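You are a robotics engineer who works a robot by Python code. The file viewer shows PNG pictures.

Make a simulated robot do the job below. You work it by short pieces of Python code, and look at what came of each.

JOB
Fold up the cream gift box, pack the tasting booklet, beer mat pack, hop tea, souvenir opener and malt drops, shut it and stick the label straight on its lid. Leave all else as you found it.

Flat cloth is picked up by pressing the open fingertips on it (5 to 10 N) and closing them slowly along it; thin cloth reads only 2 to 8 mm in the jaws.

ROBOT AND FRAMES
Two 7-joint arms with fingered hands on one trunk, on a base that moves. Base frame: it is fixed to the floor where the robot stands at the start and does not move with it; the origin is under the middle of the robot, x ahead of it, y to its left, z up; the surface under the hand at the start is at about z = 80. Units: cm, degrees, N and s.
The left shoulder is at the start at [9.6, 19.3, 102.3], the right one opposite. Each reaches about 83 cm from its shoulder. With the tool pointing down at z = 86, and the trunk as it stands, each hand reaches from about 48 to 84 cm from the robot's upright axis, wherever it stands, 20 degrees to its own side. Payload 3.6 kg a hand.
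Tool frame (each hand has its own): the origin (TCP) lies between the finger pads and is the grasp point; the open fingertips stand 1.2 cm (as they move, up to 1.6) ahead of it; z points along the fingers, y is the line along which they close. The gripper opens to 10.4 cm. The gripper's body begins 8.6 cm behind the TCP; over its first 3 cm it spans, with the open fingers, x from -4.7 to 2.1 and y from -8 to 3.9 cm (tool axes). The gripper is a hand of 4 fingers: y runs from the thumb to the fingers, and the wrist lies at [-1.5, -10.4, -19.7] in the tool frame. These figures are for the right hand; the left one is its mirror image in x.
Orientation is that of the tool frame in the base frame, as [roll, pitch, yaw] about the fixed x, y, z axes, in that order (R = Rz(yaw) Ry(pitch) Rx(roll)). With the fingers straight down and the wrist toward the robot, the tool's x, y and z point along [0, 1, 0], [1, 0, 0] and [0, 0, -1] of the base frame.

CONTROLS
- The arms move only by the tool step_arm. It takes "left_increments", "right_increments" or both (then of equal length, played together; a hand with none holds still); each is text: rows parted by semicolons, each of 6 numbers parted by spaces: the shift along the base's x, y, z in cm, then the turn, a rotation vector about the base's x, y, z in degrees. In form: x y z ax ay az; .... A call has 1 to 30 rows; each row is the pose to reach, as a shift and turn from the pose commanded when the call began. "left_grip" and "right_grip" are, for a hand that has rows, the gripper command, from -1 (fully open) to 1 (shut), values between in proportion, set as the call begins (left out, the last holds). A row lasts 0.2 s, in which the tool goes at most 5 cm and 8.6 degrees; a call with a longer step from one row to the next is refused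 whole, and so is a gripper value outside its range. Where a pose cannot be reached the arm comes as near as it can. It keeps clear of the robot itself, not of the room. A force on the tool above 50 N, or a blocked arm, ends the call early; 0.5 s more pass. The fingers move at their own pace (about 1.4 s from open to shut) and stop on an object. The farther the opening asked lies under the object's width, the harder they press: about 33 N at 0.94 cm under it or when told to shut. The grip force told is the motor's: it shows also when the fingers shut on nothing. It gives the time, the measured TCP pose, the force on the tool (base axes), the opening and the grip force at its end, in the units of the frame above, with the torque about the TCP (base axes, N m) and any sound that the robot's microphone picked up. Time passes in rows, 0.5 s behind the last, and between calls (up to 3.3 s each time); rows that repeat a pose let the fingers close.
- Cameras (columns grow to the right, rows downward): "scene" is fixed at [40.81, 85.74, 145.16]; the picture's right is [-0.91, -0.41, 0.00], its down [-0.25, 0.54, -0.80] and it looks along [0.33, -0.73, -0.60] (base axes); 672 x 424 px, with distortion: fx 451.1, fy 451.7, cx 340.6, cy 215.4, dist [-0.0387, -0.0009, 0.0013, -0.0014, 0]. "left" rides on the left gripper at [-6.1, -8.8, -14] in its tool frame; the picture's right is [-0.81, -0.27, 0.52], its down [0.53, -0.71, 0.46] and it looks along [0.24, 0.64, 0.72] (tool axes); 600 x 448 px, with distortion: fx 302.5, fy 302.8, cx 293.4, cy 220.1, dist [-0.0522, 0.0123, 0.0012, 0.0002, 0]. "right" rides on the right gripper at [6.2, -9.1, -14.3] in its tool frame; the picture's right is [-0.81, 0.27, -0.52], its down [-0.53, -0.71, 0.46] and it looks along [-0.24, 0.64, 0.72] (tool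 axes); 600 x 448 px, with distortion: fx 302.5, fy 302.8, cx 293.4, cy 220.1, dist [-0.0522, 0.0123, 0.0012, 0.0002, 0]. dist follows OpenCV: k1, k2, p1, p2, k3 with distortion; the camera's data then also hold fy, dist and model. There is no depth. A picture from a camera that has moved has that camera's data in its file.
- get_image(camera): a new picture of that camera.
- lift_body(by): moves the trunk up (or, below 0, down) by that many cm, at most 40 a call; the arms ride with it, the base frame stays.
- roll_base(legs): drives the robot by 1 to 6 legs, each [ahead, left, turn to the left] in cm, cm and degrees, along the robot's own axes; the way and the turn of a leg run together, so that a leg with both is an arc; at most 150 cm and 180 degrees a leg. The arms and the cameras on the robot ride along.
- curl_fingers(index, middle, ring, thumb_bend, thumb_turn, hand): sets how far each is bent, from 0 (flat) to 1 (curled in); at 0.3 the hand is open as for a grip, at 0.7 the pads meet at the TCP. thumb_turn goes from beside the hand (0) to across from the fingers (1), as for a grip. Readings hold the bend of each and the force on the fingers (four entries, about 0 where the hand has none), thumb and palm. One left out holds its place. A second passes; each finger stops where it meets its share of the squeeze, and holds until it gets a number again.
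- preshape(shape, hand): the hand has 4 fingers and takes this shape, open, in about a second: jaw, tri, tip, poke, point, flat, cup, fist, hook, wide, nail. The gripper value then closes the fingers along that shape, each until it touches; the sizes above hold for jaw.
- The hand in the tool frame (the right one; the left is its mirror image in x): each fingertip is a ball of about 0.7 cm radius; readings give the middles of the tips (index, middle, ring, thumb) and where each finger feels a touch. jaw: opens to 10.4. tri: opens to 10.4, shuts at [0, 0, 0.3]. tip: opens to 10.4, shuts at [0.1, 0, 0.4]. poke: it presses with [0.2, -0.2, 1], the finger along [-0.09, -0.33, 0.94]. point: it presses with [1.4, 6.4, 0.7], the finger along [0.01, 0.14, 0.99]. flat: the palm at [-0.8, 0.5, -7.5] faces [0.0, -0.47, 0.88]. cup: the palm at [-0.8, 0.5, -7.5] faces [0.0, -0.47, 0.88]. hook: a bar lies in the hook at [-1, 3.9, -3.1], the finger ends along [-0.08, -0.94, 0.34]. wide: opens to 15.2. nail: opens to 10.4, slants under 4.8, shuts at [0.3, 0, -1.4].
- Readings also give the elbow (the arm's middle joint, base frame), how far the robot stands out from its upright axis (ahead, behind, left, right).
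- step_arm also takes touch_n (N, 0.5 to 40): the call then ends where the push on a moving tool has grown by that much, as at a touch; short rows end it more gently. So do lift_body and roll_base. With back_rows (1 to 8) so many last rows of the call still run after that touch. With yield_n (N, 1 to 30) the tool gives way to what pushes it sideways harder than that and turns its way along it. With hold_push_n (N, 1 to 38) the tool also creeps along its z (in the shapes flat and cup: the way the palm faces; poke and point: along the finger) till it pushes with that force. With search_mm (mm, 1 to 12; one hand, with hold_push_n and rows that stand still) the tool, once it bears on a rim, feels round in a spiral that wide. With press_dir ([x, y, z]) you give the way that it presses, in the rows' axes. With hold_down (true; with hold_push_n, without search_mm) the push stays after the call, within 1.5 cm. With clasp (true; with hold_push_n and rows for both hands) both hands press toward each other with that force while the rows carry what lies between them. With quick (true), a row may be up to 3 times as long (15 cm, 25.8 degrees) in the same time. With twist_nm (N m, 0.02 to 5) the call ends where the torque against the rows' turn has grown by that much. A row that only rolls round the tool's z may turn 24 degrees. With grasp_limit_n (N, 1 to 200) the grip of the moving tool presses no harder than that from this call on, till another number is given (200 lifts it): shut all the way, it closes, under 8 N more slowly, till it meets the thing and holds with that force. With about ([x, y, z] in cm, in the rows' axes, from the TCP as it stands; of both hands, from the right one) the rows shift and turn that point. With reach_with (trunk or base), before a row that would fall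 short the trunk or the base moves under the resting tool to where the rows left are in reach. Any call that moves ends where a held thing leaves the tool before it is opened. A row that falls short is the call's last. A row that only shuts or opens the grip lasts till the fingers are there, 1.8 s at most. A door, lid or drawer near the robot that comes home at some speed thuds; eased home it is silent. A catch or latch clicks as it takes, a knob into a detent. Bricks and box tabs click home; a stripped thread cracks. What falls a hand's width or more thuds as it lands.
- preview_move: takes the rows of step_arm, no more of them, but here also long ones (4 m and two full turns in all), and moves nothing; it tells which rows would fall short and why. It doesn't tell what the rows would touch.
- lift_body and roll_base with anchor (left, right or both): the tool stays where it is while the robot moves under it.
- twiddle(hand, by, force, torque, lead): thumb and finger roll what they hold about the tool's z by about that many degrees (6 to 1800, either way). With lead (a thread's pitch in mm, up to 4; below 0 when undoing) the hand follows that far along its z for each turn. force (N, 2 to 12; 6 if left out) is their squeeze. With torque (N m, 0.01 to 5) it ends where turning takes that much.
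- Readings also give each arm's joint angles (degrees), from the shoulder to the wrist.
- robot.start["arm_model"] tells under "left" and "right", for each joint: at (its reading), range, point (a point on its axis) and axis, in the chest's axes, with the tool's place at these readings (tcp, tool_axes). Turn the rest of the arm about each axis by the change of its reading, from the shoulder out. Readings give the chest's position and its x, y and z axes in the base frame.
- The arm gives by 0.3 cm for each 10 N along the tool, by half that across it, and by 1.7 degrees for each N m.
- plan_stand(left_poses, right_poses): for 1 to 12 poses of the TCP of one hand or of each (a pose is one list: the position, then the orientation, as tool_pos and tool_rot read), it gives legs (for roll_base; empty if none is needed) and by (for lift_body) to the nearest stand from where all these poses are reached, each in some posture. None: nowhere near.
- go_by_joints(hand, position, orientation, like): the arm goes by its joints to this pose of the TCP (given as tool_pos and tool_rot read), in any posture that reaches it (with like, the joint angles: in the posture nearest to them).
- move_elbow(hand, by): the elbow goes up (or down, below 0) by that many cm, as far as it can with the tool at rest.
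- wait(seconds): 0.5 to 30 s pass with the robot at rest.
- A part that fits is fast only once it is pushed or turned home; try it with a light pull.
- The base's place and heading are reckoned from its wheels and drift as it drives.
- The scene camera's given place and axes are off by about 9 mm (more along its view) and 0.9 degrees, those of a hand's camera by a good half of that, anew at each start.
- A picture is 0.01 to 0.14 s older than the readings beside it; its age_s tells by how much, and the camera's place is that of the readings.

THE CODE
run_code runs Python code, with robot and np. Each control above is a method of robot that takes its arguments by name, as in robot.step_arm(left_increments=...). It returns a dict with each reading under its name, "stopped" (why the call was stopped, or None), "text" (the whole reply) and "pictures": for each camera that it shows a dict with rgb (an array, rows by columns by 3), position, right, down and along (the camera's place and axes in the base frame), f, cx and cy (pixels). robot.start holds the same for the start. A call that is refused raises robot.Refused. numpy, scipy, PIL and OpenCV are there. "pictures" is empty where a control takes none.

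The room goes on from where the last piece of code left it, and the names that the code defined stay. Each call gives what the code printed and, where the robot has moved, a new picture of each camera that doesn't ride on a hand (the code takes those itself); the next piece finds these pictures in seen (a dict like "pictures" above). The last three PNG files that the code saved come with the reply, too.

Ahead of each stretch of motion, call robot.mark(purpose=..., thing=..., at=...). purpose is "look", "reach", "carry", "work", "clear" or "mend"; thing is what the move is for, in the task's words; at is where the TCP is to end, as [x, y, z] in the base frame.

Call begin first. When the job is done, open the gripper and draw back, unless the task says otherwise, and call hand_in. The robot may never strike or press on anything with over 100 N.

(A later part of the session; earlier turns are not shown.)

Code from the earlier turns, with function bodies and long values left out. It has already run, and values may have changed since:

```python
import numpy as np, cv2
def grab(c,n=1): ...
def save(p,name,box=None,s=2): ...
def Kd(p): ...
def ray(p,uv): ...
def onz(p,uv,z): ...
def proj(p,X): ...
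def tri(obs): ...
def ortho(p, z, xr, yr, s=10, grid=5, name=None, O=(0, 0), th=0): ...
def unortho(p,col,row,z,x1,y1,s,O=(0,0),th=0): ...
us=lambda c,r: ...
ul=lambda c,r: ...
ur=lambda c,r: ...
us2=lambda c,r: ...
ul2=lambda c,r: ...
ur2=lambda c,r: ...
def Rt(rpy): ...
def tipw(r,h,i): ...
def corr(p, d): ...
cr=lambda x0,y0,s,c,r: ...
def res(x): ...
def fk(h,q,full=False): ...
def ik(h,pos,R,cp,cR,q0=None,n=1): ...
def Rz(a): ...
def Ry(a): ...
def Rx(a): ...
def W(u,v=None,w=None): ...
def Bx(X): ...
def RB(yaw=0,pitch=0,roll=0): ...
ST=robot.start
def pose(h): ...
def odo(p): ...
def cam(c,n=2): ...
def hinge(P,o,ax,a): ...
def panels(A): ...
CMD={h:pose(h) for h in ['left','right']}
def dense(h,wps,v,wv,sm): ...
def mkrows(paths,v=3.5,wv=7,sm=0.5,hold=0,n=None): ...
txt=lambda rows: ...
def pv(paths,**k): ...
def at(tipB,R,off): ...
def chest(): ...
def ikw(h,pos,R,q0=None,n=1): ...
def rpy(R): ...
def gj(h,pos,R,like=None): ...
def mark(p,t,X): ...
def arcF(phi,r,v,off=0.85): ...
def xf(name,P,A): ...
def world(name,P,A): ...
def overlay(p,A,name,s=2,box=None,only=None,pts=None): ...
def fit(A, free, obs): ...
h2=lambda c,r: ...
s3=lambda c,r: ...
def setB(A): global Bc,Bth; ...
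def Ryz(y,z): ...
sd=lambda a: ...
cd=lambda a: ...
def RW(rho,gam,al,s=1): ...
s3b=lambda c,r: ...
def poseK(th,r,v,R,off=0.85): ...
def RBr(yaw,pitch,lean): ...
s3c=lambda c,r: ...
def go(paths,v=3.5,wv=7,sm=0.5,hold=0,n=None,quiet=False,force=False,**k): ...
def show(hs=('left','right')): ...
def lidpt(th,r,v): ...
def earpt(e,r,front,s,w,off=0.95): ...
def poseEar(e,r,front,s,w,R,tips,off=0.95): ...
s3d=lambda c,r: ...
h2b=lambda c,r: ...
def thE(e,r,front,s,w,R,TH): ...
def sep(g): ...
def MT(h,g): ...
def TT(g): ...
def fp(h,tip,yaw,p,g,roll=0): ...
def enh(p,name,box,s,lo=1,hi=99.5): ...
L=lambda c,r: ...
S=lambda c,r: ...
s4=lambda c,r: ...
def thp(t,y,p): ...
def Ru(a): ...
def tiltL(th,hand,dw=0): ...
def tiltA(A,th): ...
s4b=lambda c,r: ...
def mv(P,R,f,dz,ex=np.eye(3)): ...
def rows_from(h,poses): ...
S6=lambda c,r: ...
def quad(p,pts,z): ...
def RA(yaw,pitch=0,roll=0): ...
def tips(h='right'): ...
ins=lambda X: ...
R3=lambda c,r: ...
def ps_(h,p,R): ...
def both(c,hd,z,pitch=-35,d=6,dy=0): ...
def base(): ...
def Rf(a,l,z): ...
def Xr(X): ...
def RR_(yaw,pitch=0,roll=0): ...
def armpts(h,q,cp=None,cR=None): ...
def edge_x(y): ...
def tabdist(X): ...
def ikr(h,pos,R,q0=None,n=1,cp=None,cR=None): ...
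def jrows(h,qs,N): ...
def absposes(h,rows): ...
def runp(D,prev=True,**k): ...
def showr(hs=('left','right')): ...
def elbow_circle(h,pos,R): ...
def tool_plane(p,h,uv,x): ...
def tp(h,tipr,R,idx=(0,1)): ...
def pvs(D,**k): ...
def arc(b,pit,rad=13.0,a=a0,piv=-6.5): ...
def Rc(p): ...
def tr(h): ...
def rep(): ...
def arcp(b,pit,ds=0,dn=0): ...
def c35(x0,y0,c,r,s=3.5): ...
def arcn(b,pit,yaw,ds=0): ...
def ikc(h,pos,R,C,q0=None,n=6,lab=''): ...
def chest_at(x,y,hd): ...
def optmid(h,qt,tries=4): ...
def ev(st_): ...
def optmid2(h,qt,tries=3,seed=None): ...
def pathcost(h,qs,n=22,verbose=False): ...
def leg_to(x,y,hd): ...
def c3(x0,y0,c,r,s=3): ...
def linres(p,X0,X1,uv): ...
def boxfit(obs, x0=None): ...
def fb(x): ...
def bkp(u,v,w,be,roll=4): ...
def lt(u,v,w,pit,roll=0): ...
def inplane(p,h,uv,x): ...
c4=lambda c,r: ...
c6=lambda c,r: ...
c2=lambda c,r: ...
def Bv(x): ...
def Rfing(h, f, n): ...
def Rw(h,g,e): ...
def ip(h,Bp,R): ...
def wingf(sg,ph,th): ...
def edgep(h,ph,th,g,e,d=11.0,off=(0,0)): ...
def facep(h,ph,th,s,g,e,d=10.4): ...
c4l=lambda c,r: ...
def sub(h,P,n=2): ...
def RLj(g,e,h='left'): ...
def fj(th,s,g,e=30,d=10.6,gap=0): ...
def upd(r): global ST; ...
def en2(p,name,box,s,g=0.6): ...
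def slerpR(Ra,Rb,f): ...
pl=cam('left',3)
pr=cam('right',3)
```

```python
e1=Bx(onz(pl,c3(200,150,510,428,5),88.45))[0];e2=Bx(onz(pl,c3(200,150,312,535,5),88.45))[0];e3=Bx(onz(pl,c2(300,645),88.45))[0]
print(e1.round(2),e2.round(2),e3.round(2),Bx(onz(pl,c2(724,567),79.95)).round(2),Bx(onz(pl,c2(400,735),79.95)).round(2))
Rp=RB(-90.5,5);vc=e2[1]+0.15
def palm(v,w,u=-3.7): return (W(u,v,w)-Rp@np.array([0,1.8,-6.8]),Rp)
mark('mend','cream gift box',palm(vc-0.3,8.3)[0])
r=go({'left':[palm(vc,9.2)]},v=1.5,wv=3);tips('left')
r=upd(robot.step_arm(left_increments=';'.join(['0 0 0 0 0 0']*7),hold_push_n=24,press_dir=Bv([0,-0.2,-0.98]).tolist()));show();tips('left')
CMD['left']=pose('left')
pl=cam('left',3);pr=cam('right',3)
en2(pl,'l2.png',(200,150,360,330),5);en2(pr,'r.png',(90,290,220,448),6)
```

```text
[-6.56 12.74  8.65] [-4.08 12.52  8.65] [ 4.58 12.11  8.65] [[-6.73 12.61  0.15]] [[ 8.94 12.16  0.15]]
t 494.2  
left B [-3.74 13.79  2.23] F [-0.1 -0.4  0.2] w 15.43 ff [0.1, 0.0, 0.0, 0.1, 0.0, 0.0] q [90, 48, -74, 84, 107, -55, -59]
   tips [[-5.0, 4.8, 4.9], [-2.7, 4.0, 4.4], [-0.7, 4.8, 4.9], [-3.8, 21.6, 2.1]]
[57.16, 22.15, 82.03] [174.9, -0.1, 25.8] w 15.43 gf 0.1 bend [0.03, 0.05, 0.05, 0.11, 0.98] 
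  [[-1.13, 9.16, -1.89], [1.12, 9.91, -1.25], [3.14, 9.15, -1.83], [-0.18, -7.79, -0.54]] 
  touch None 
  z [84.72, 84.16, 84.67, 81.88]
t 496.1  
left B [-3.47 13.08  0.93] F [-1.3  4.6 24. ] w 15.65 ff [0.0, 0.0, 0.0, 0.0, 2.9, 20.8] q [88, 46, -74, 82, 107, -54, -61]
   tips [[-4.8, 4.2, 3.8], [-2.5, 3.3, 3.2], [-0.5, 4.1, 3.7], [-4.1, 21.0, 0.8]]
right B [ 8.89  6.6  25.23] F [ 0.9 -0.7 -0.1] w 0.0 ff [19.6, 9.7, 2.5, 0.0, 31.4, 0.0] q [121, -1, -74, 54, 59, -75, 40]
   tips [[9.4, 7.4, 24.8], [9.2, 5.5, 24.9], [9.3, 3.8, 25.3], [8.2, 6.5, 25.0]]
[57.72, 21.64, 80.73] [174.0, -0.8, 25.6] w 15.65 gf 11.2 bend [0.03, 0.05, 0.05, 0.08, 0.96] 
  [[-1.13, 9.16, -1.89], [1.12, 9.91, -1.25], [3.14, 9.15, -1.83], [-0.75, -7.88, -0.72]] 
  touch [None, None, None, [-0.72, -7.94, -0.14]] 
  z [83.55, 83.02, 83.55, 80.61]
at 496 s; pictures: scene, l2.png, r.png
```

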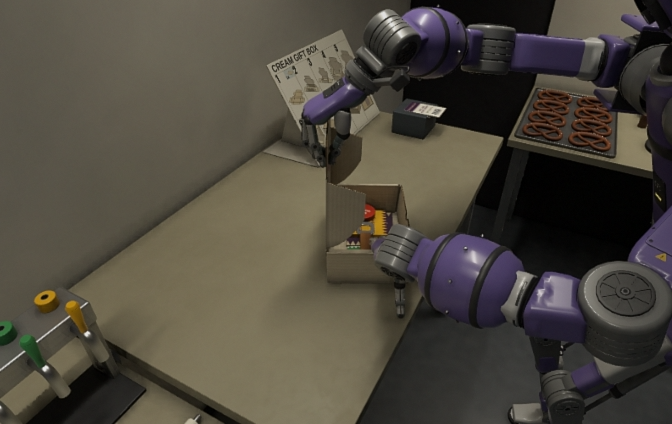

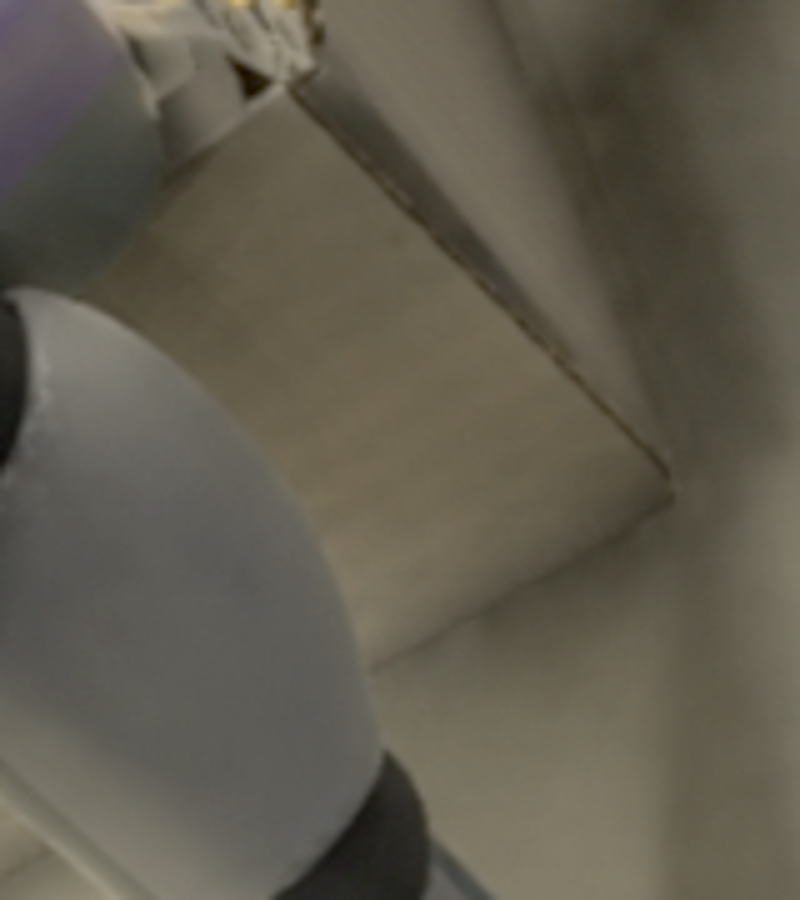

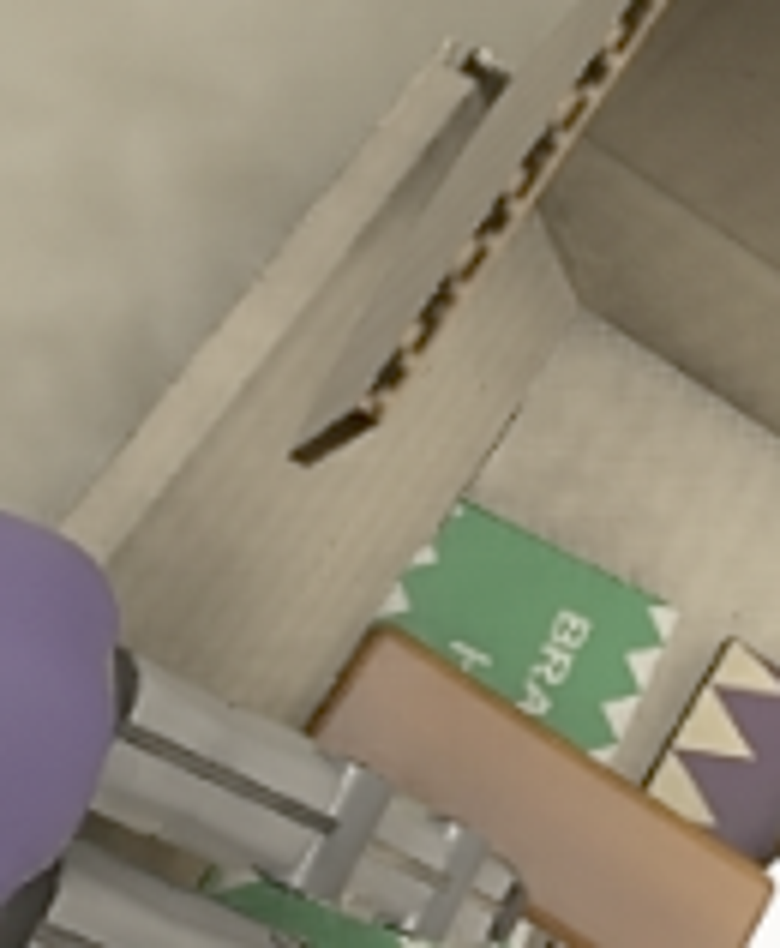

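```python
ax=Bv([1,0,0])
cp_=W(-3.7,11.9,8.3)-pose('left')[0]
rows=np.array([np.r_[0,0,0,ax*a] for a in (0.8,1.6,2.4,2.4,2.4,2.4,2.4)])
r=upd(robot.step_arm(left_increments=txt(rows),about=cp_.tolist(),hold_push_n=35,press_dir=[0,0,-1]));show();tips('left')
CMD['left']=pose('left')
pl=cam('left',3);pr=cam('right',3)
en2(pl,'l2.png',(200,130,360,310),5);en2(pr,'r.png',(90,290,220,448),6)
```

```text
t 498.0  
left B [-3.58 13.29  0.67] F [-2.6  3.3 33.8] w 15.61 ff [0.0, 0.0, 1.2, 0.1, 2.9, 29.5] q [89, 46, -74, 82, 105, -54, -60]
   tips [[-4.8, 4.3, 3.3], [-2.6, 3.5, 2.7], [-0.5, 4.3, 3.3], [-4.7, 21.3, 0.9]]
right B [ 8.73  6.72 25.26] F [ 0.1 -1.2  0.3] w 0.0 ff [19.5, 9.6, 2.7, 0.0, 31.3, 0.1] q [121, -1, -74, 54, 59, -75, 41]
   tips [[9.2, 7.5, 24.8], [9.1, 5.7, 25.0], [9.1, 3.9, 25.3], [8.1, 6.6, 25.0]]
[57.53, 21.78, 80.47] [175.5, -0.8, 25.7] w 15.61 gf 16.8 bend [0.03, 0.05, 0.05, 0.09, 0.92] 
  [[-1.13, 9.16, -1.89], [1.12, 9.91, -1.25], [3.23, 9.14, -1.84], [-1.24, -7.91, -0.86]] 
  touch [None, None, [3.28, 9.21, -1.26], [-1.2, -7.92, -0.2]] 
  z [83.06, 82.51, 83.07, 80.69]
at 498 s; pictures: scene, l2.png, r.png
```

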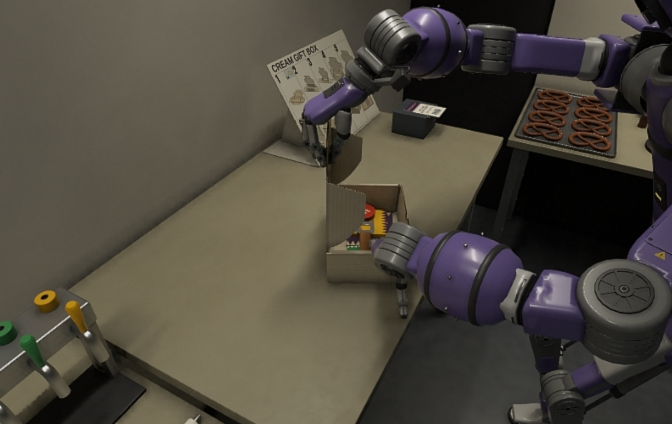

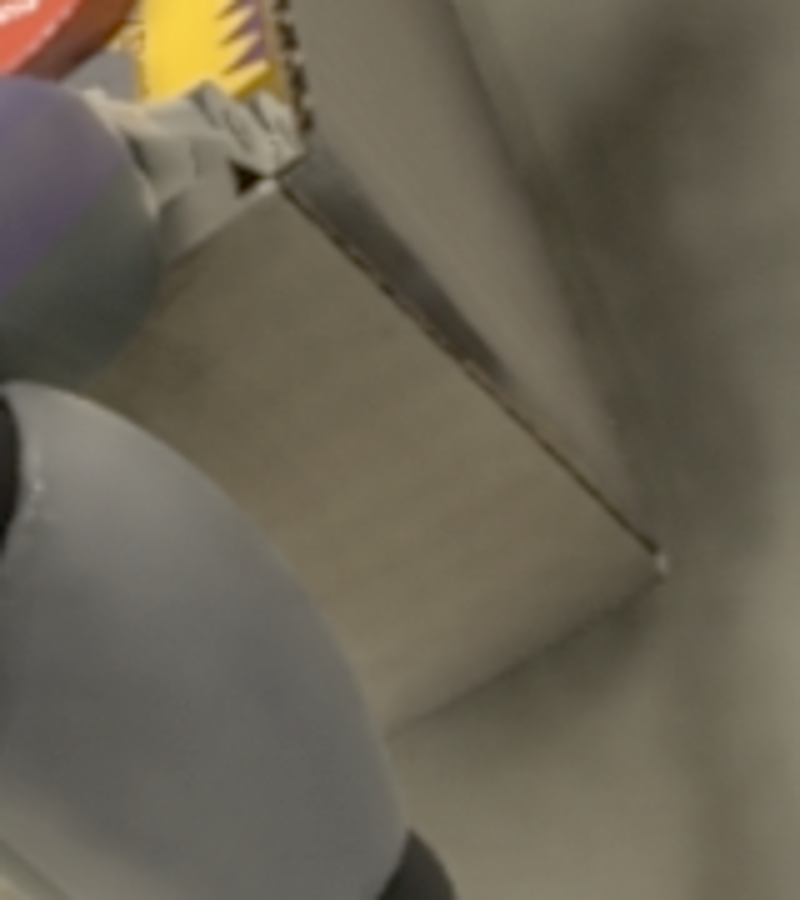

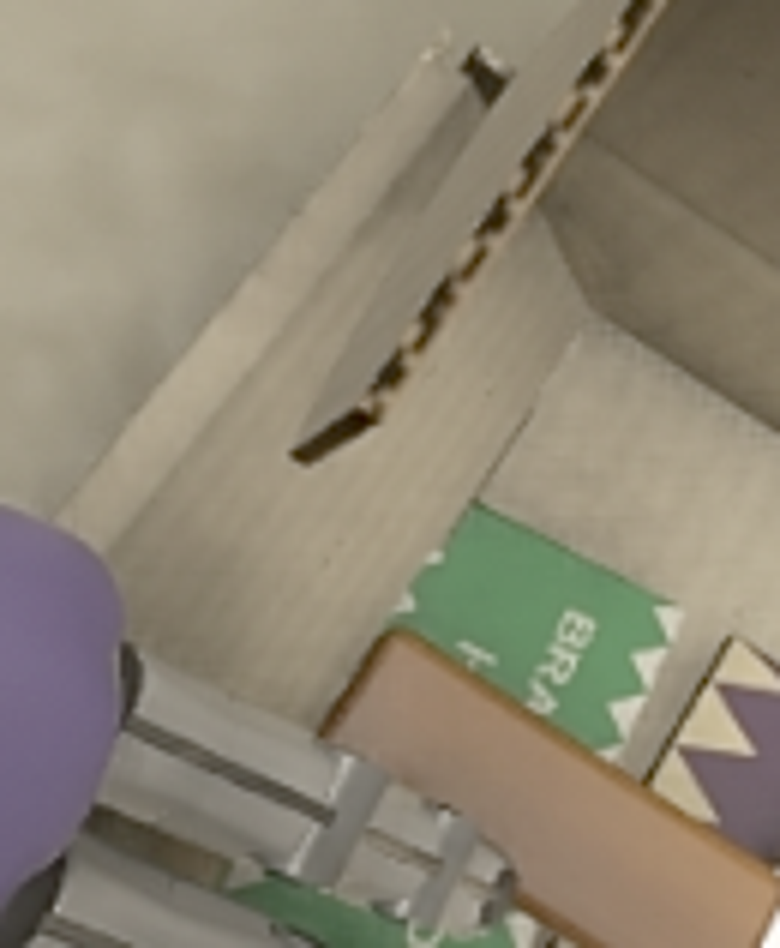

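```python
mark('mend','cream gift box',W(-3.6,12.1,4.9))
p0,R0=pose('left');CMD['left']=(p0+[0,0,-1.3],R0)
r=go({'left':[(W(-3.6,12.1,4.9),RB(-91))]},v=2.2,wv=3);tips('left')
CMD['left']=pose('left')
pl=cam('left',3);pr=cam('right',3)
en2(pl,'l2.png',(200,150,360,330),5);en2(pr,'r.png',(90,290,220,448),6)
```

```text
left off by 0.6 1.9
t 499.1  
left B [-3.73 12.31  4.35] F [0.5 0.4 0.2] w 15.54 ff [0.1, 0.0, 0.0, 0.0, 0.1, 0.0] q [96, 44, -76, 86, 100, -61, -48]
   tips [[-5.0, 3.1, 6.0], [-2.7, 2.4, 5.3], [-0.6, 3.1, 5.9], [-5.6, 20.1, 5.2]]
[57.83, 20.83, 84.15] [-178.3, 0.9, 25.6] w 15.54 gf 0.1 bend [0.03, 0.05, 0.05, 0.07, 0.84] 
  [[-1.13, 9.16, -1.89], [1.12, 9.91, -1.25], [3.23, 9.14, -1.84], [-2.01, -7.81, -0.63]] 
  touch None 
  z [85.78, 85.09, 85.67, 85.04]
at 499 s; pictures: scene, l2.png, r.png
```

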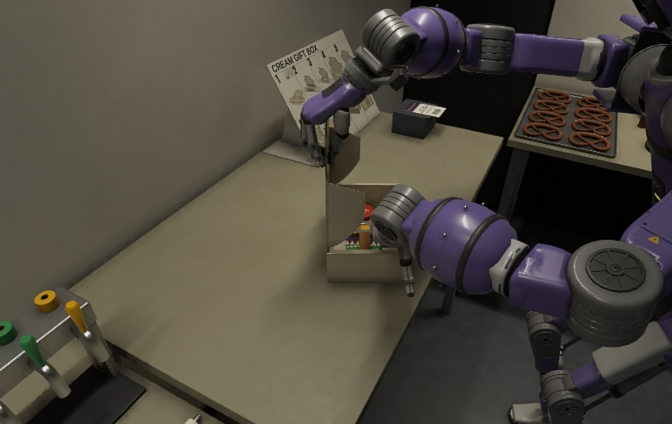

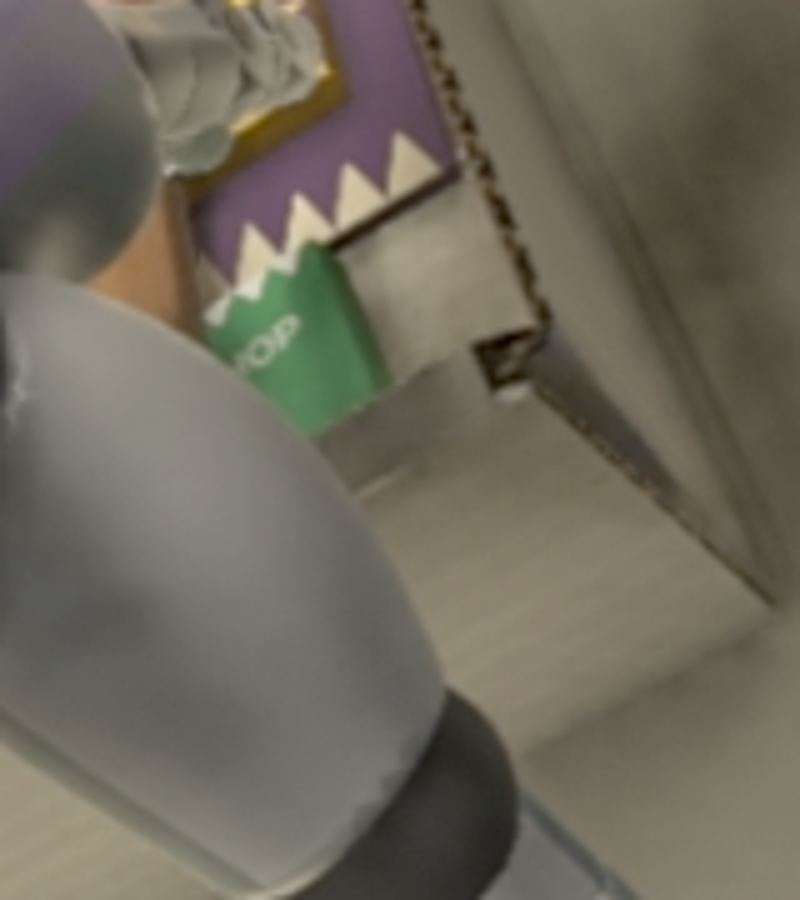

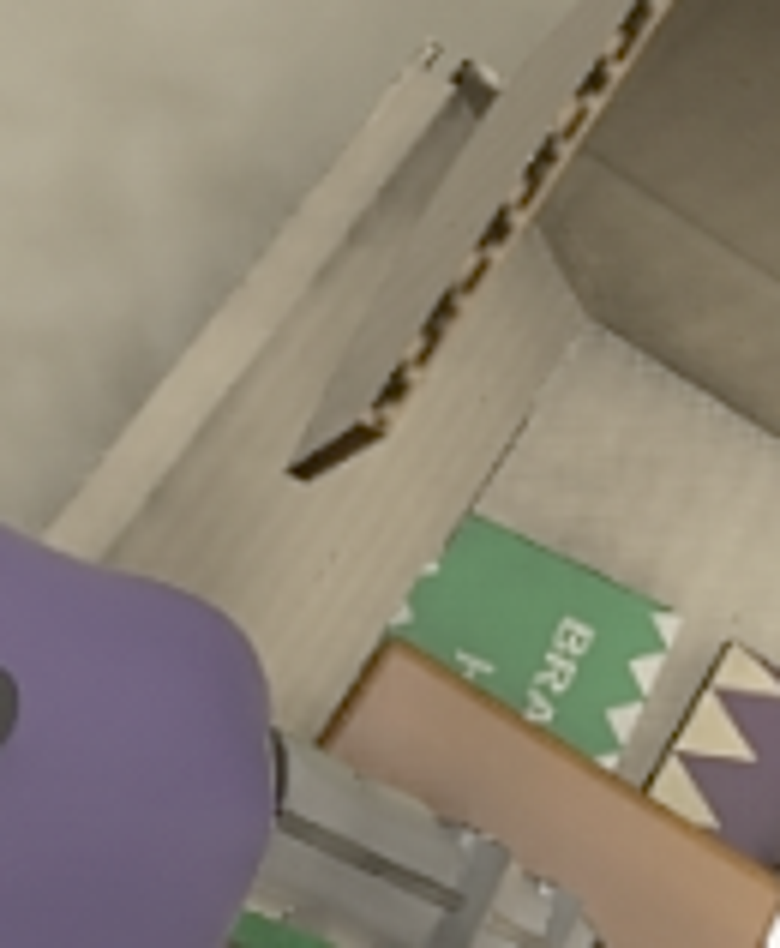

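```python
mark('mend','cream gift box',W(-3.7,11.85,1.7))
r=go({'left':[(W(-3.7,12.0,4.5),RB(-91))]},n=7,left_grip=0.6);tips('left')
if ST['left_gripper_width']<4:
    r=go({'left':[(W(-3.7,11.85,1.6),RB(-91))]},v=1.1);tips('left')
pl=cam('left',3);pr=cam('right',3)
en2(pl,'l2.png',(200,150,360,330),5);en2(pr,'r.png',(90,290,220,448),6)
```

```text
t 501.0  
left B [-3.79 12.12  4.45] F [0.5 0.2 0.8] w 4.89 ff [0.1, 0.5, 0.1, 0.0, 0.0, 0.0] q [95, 45, -75, 86, 100, -60, -50]
   tips [[-4.5, 8.2, 4.1], [-2.8, 8.7, 4.0], [-1.0, 8.5, 4.4], [-3.7, 14.2, 4.3]]
[57.86, 20.64, 84.25] [-179.9, 0.0, 24.9] w 4.89 gf 0.0 bend [0.45, 0.49, 0.49, 0.58, 1.0] 
  [[-0.66, 3.92, 0.37], [1.03, 3.36, 0.4], [2.85, 3.53, 0.01], [0.03, -2.09, 0.19]] 
  touch [None, [1.05, 2.86, 0.7], None, None] 
  z [83.87, 83.84, 84.23, 84.06]
at 501 s; pictures: scene, l2.png, r.png
```

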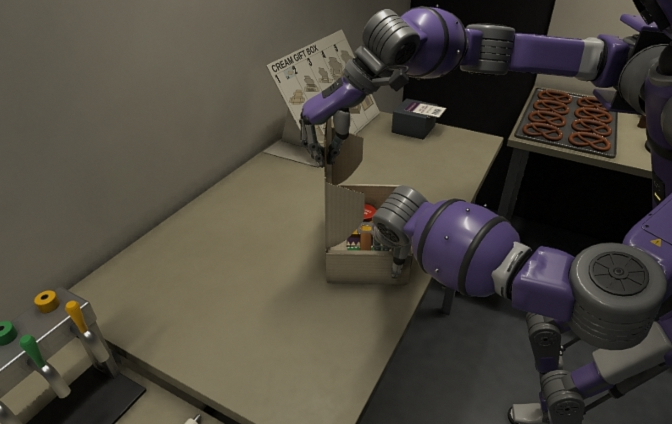

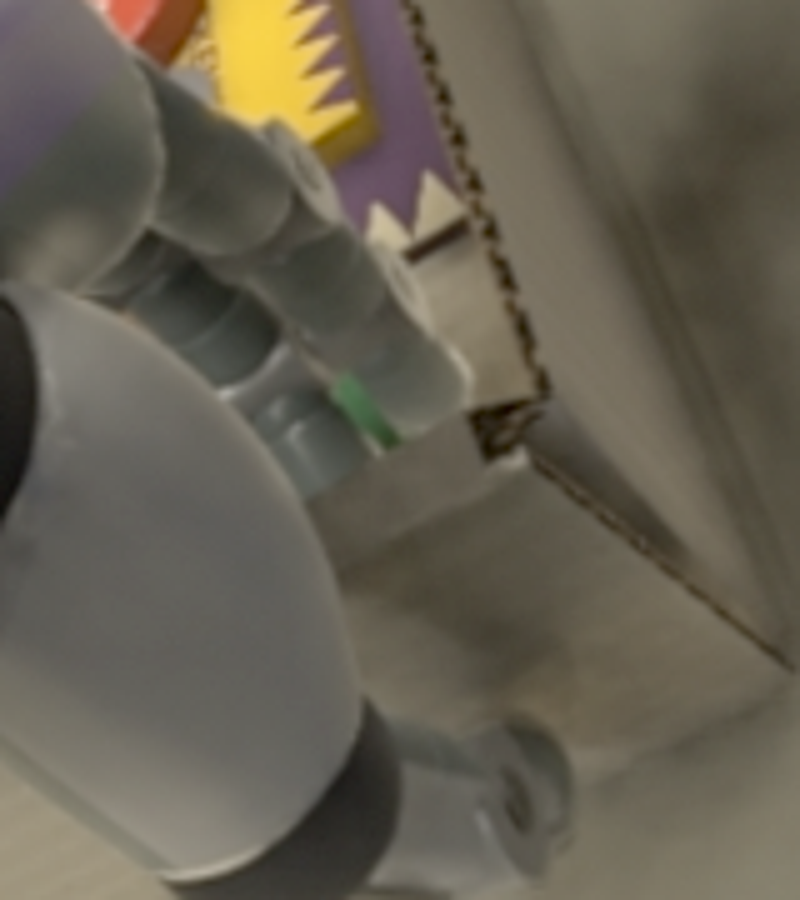

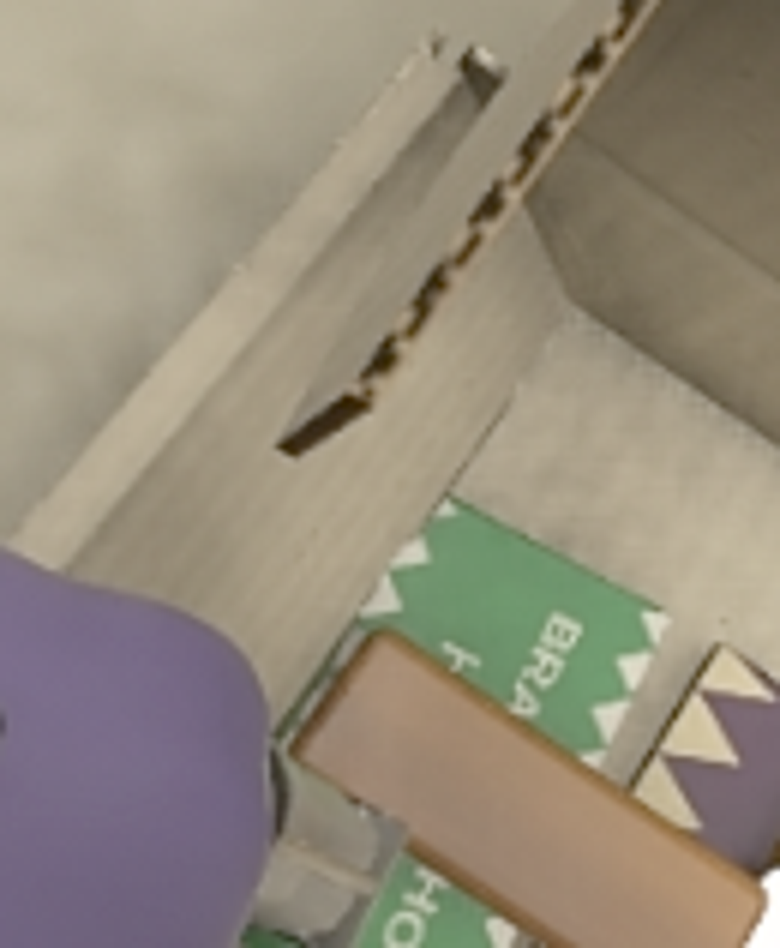

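```python
r=upd(robot.curl_fingers(index=0.65,middle=0.65,ring=0.65,thumb_bend=0.62,hand='left'));show(['left']);tips('left')
if ST['left_fingertips'][0][1]<2.6:
    r=go({'left':[(W(-3.7,11.95,1.6),RB(-91))]},v=1.1);tips('left')
    r=upd(robot.step_arm(left_increments='0 0 0 0 0 0',left_grip=1));show();tips('left')
pl=cam('left',3);pr=cam('right',3)
en2(pl,'l2.png',(200,150,360,330),5);en2(pr,'r.png',(90,290,220,448),6)
```

```text
t 502.7  
left B [-3.77 12.09  4.42] F [-0.1 -0.3  0.5] w 2.28 ff [0.1, 0.1, 1.7, 0.1, 0.9, 0.0] q [95, 44, -75, 86, 100, -60, -50]
   tips [[-4.5, 10.3, 3.9], [-2.7, 10.7, 4.0], [-1.3, 10.9, 4.6], [-3.7, 14.1, 4.2]]
[57.89, 20.62, 84.22] [-179.9, 0.0, 24.8] w 2.28 gf 1.2 bend [0.6, 0.65, 0.69, 0.62, 1.0] 
  [[-0.69, 1.78, 0.47], [1.12, 1.34, 0.44], [2.5, 1.1, -0.22], [0.03, -1.97, 0.27]] 
  touch [None, None, [2.55, 0.64, -0.08], [-0.06, -1.24, 0.29]] 
  z [83.75, 83.78, 84.44, 83.95]
t 503.7  
left B [-3.75 11.85  1.75] F [-0.2 -1.9  5.2] w 2.32 ff [2.5, 2.1, 1.5, 0.0, 1.5, 0.0] q [92, 43, -75, 84, 100, -58, -52]
   tips [[-4.5, 10.1, 1.3], [-2.7, 10.3, 1.4], [-1.1, 10.1, 1.7], [-3.7, 13.9, 1.4]]
[58.01, 20.41, 81.55] [-180.0, -0.3, 24.8] w 2.32 gf 3.7 bend [0.61, 0.64, 0.63, 0.63, 1.0] 
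  [[-0.69, 1.78, 0.47], [1.08, 1.55, 0.34], [2.73, 1.64, 0.09], [-0.03, -2.01, 0.38]] 
  touch [[-1.11, 2.0, 1.3], [1.06, 0.97, 0.49], [2.77, 1.01, 0.22], [0.0, -1.23, 0.3]] 
  z [81.08, 81.22, 81.47, 81.17]
t 504.4  
left B [-3.75 11.94  1.75] F [-0.6 -0.6  3.7] w 1.75 ff [9.3, 1.7, 0.3, 0.1, 9.7, 0.0] q [92, 43, -75, 84, 100, -58, -52]
   tips [[-4.4, 10.7, 1.4], [-2.7, 10.6, 1.4], [-1.0, 10.3, 1.8], [-3.6, 13.9, 1.5]]
right B [ 8.9   6.69 25.26] F [ 0.9  0.5 -0.3] w 0.0 ff [19.4, 9.7, 1.9, 0.0, 30.7, 0.1] q [121, -1, -74, 54, 59, -75, 40]
   tips [[9.4, 7.3, 24.9], [9.3, 5.6, 25.0], [9.3, 4.0, 25.2], [8.2, 6.7, 25.0]]
[57.98, 20.49, 81.55] [179.9, -0.2, 25.0] w 1.75 gf 33.0 bend [0.66, 0.66, 0.65, 0.61, 1.0] 
  [[-0.6, 1.21, 0.4], [1.1, 1.27, 0.33], [2.81, 1.56, -0.03], [0.07, -1.96, 0.24]] 
  touch [[-0.8, 0.92, 0.87], [1.23, 0.81, 0.42], None, [0.0, -1.24, 0.2]] 
  z [81.15, 81.23, 81.59, 81.31]
at 504 s; pictures: scene, l2.png, r.png
```

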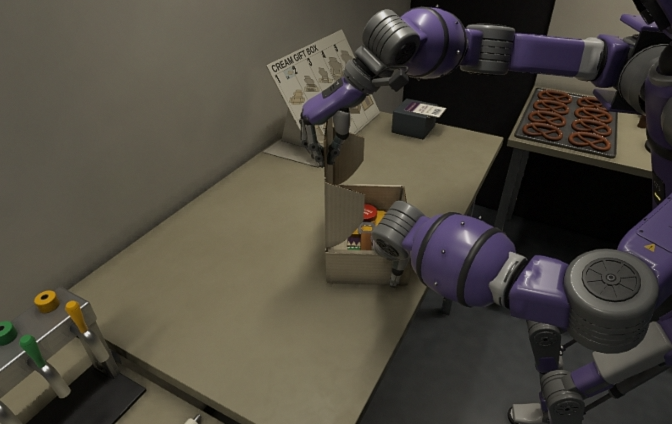

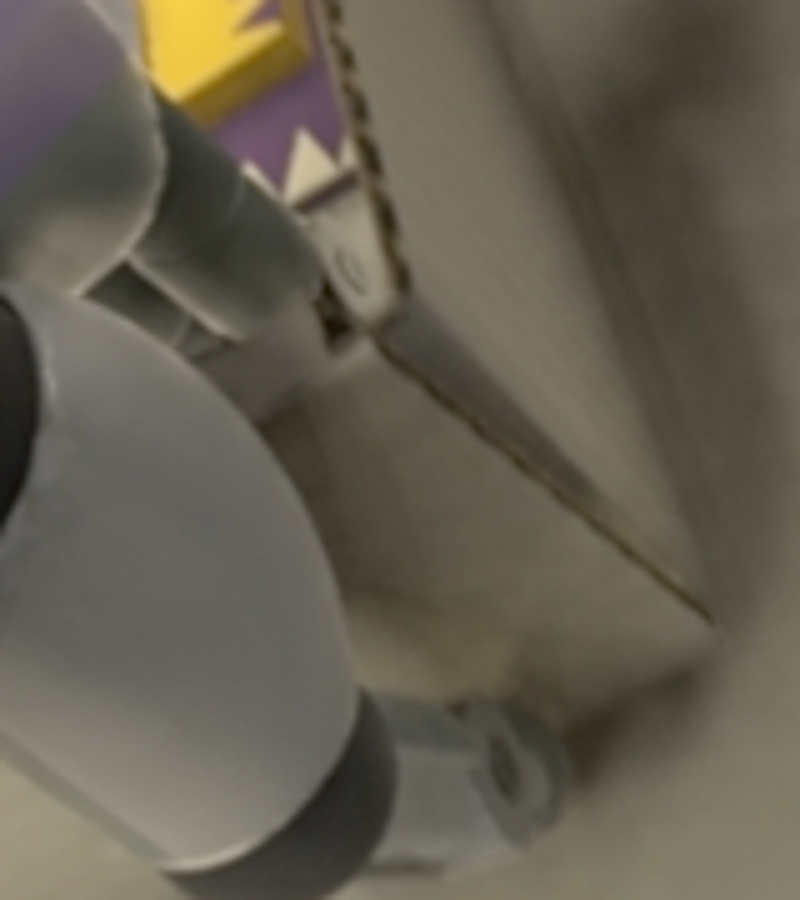

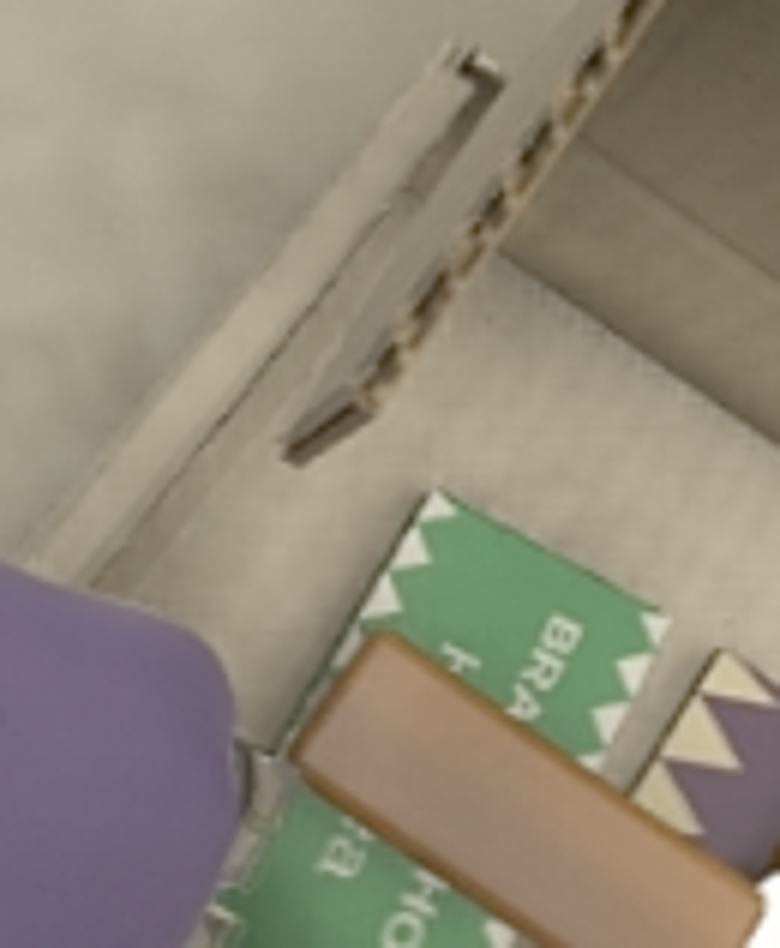

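```python
r=upd(robot.step_arm(left_increments='0 0 0.1 0 0 0;0 0 0.1 0 0 0'));show();tips('left')
CMD['left']=pose('left')
pl=cam('left',3);pr=cam('right',3)
en2(pl,'l2.png',(200,150,360,330),5);en2(pr,'r.png',(90,290,220,448),6)
```

```text
t 505.1  
left B [-3.67 12.1   1.66] F [-0.3  2.4  1.8] w 0.93 ff [16.1, 7.0, 1.6, 0.0, 26.7, 0.0] q [92, 43, -76, 84, 100, -58, -52]
   tips [[-4.4, 11.4, 1.3], [-2.6, 11.2, 1.5], [-1.0, 11.0, 1.8], [-3.7, 13.1, 1.6]]
right B [ 8.92  6.64 25.26] F [ 0.  -0.6  0.2] w 0.0 ff [18.1, 10.8, 2.6, 0.1, 31.2, 0.0] q [121, -1, -74, 54, 59, -75, 40]
   tips [[9.4, 7.2, 24.9], [9.3, 5.6, 25.0], [9.4, 3.9, 25.2], [8.3, 6.5, 24.9]]
[57.98, 20.67, 81.46] [-179.9, -0.1, 25.0] w 0.93 gf 32.5 bend [0.7, 0.7, 0.69, 0.64, 1.0] 
  [[-0.72, 0.72, 0.32], [1.04, 0.92, 0.2], [2.71, 0.99, -0.09], [-0.07, -0.96, 0.05]] 
  touch [[-0.71, 0.27, 0.35], [0.91, 0.36, 0.26], [2.64, 0.47, -0.1], [-0.12, -0.55, 0.09]] 
  z [81.14, 81.26, 81.55, 81.41]
at 505 s; pictures: scene, l2.png, r.png
```

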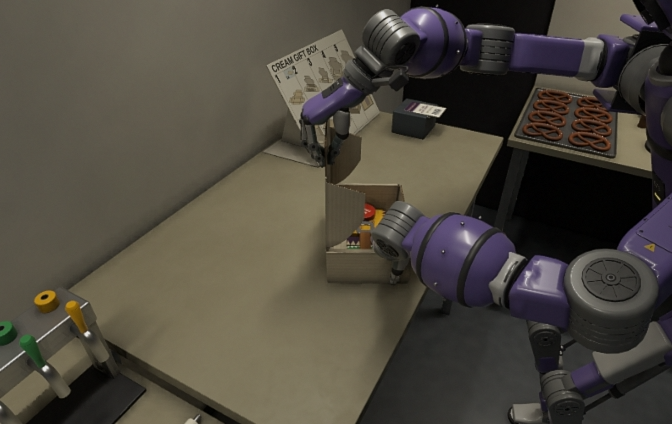

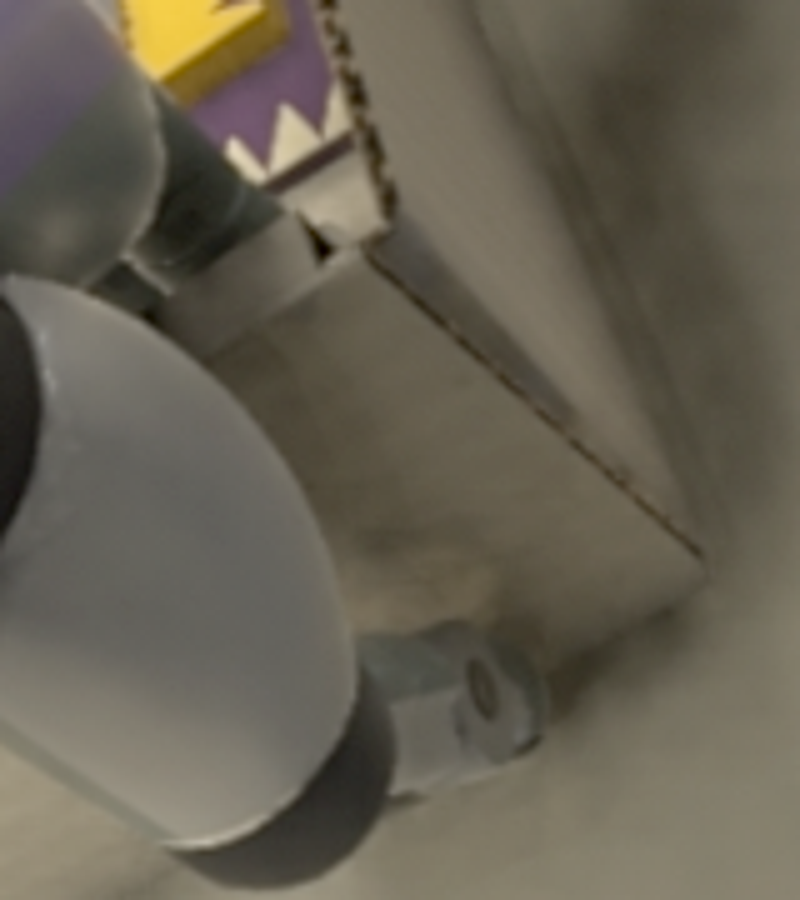

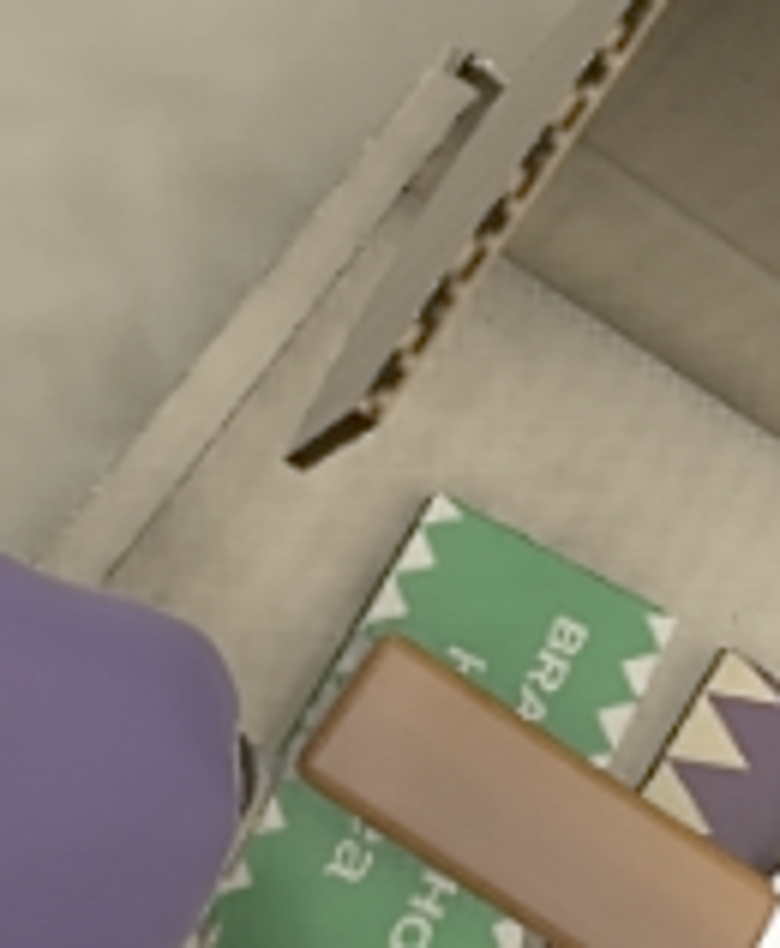

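```python
r=upd(robot.step_arm(left_increments=';'.join(['0 0 0 0 0 0']*4),hold_push_n=13));show(['left'])
mark('mend','cream gift box',W(-3.6,12.3,4.4))
r=upd(robot.step_arm(left_increments='0 0 0.3 0 0 0;0 0 0.6 0 0 0;0 0 1.6 0 0 0;0 0 3.0 0 0 0;0 0 3.6 0 0 0',left_grip=0.1));show(['left'])
CMD['left']=pose('left')
pl=cam('left',3);pr=cam('right',3)
en2(pl,'l2.png',(200,150,360,330),5);en2(pr,'r.png',(90,290,220,448),6)
```

```text
t 506.2  
left B [-3.79 12.03  1.57] F [-3.1  4.3 13.1] w 0.96 ff [23.9, 6.7, 1.8, 0.0, 29.8, 0.0] q [91, 43, -75, 83, 100, -58, -53]
   tips [[-4.3, 11.3, 1.3], [-2.7, 11.1, 1.5], [-1.1, 11.1, 1.7], [-3.8, 13.1, 1.4]]
t 507.8  
left B [-3.79 12.07  4.49] F [-1.1  1.1 -0.5] w 4.67 ff [0.0, 0.1, 0.0, 0.0, 0.0, 0.0] q [94, 44, -74, 86, 100, -60, -49]
   tips [[-4.4, 9.0, 4.0], [-2.8, 9.0, 4.0], [-1.1, 8.9, 4.5], [-3.7, 15.3, 4.4]]
at 508 s; pictures: scene, l2.png, r.png
```

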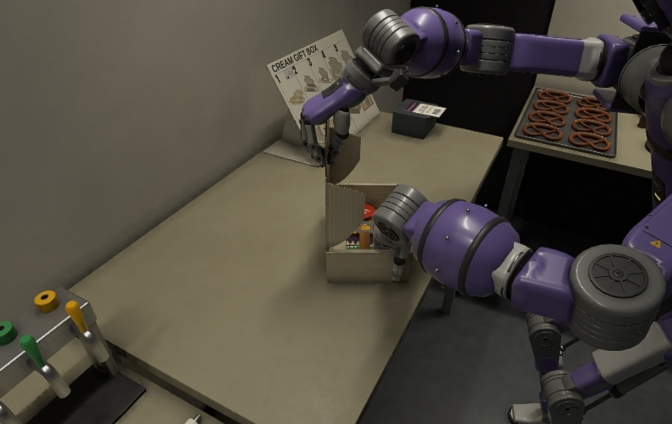

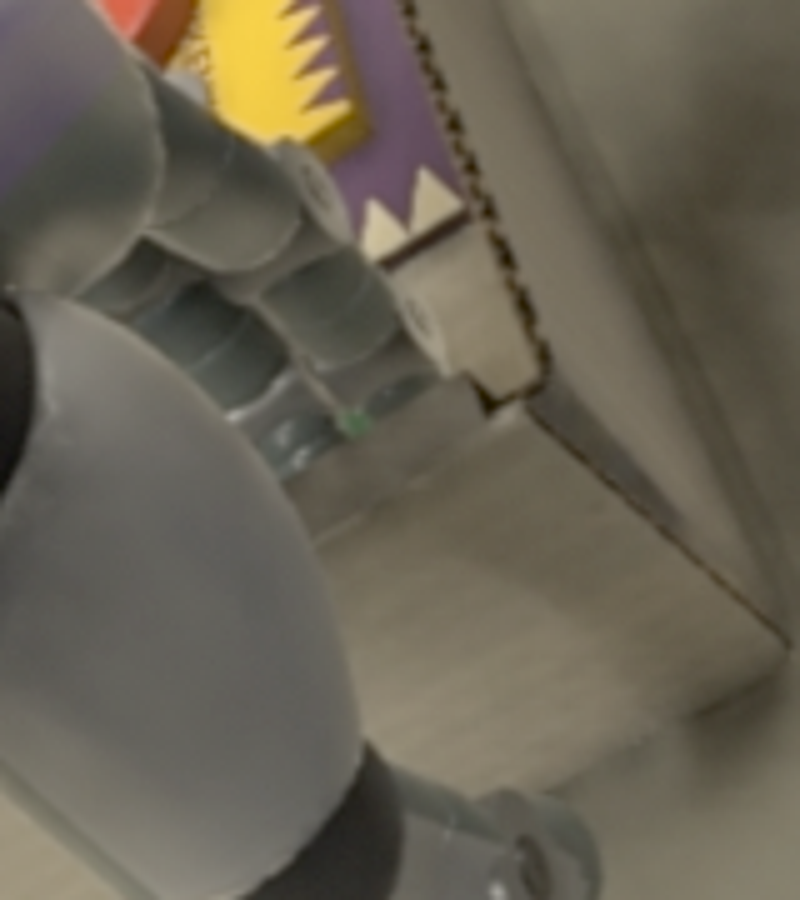

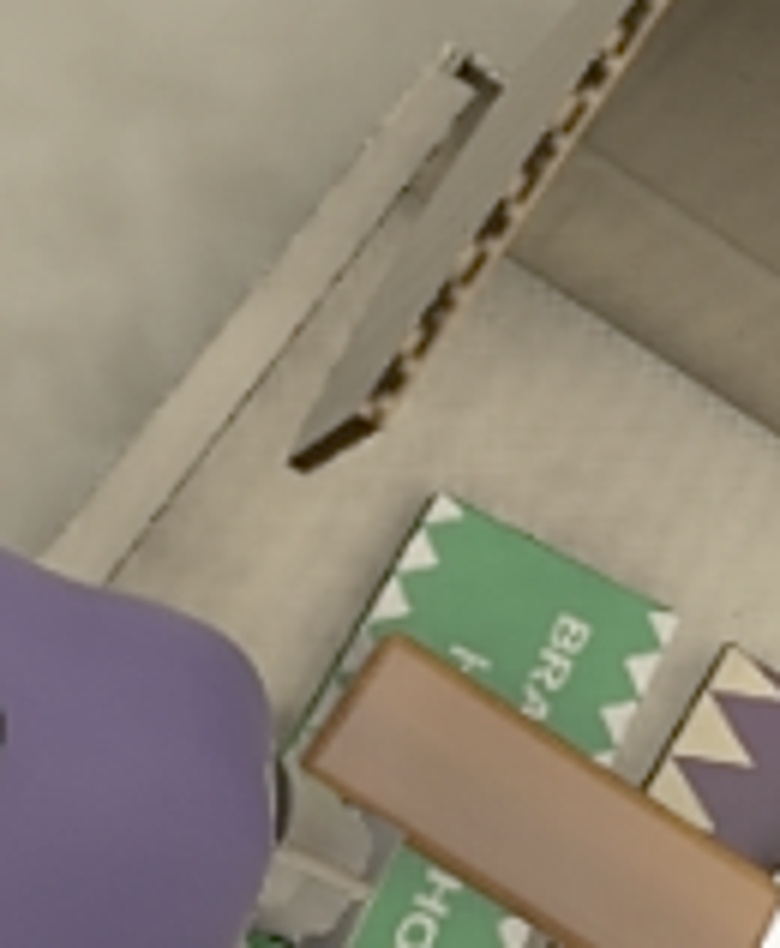

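```python
r=upd(robot.curl_fingers(index=0.0,middle=0.0,ring=0.0,thumb_bend=0.05,thumb_turn=1.0,hand='left'));tips('left')
Rp=RB(-91,3.5)
def palm(v,w,u=-3.7): return (W(u,v,w)-Rp@np.array([0,2.1,-6.85]),Rp)
mark('work','cream gift box',palm(11.85,8.3)[0])
r=go({'left':[palm(11.9,8.9)]},v=1.5,wv=3,quiet=True)
r=upd(robot.step_arm(left_increments=';'.join(['0 0 0 0 0 0']*6),hold_push_n=24,hold_down=True,press_dir=Bv([0,-0.1,-0.995]).tolist()));show();tips('left')
CMD['left']=pose('left')
pl=cam('left',3);pr=cam('right',3)
en2(pl,'l2.png',(200,130,360,310),5);en2(pr,'r.png',(90,290,220,448),6)
```

```text
[57.9, 20.59, 84.3] [-179.9, 0.0, 25.0] w 14.93 gf 0.1 bend [0.09, 0.09, 0.07, 0.03, 0.96] 
  [[-1.11, 8.76, -1.48], [0.99, 9.47, -1.1], [3.19, 9.13, -1.78], [-0.22, -7.69, -0.68]] 
  touch None 
  z [85.76, 85.38, 86.06, 84.99]
SOUND 511.7 heard: click, click
t 511.7  ['heard: click, click']
left B [-3.42 12.93  0.69] F [-2.   1.6 22.3] w 15.85 ff [0.0, 0.0, 0.1, 0.1, 1.4, 20.8] q [87, 45, -71, 82, 103, -56, -58]
   tips [[-4.8, 3.6, 3.9], [-2.5, 2.5, 3.3], [-0.4, 3.3, 3.8], [-2.7, 20.6, 0.9]]
right B [ 8.84  6.73 25.27] F [-0.2 -0.8  0. ] w 0.0 ff [17.5, 11.4, 3.1, 0.0, 31.6, 0.0] q [121, -1, -74, 54, 59, -75, 40]
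   tips [[9.3, 7.3, 24.9], [9.2, 5.7, 25.0], [9.3, 4.0, 25.2], [8.1, 6.8, 24.9]]
[57.83, 21.53, 80.49] [176.1, -0.5, 25.7] w 15.85 gf 11.2 bend [0.0, 0.0, 0.0, 0.06, 1.0] 
  [[-1.2, 9.58, -2.55], [1.1, 10.6, -1.84], [3.17, 9.75, -2.44], [0.58, -7.65, -0.68]] 
  touch [None, None, None, [0.65, -7.55, 0.01]] 
  z [83.68, 83.06, 83.62, 80.65]
at 512 s; pictures: scene, l2.png, r.png
```

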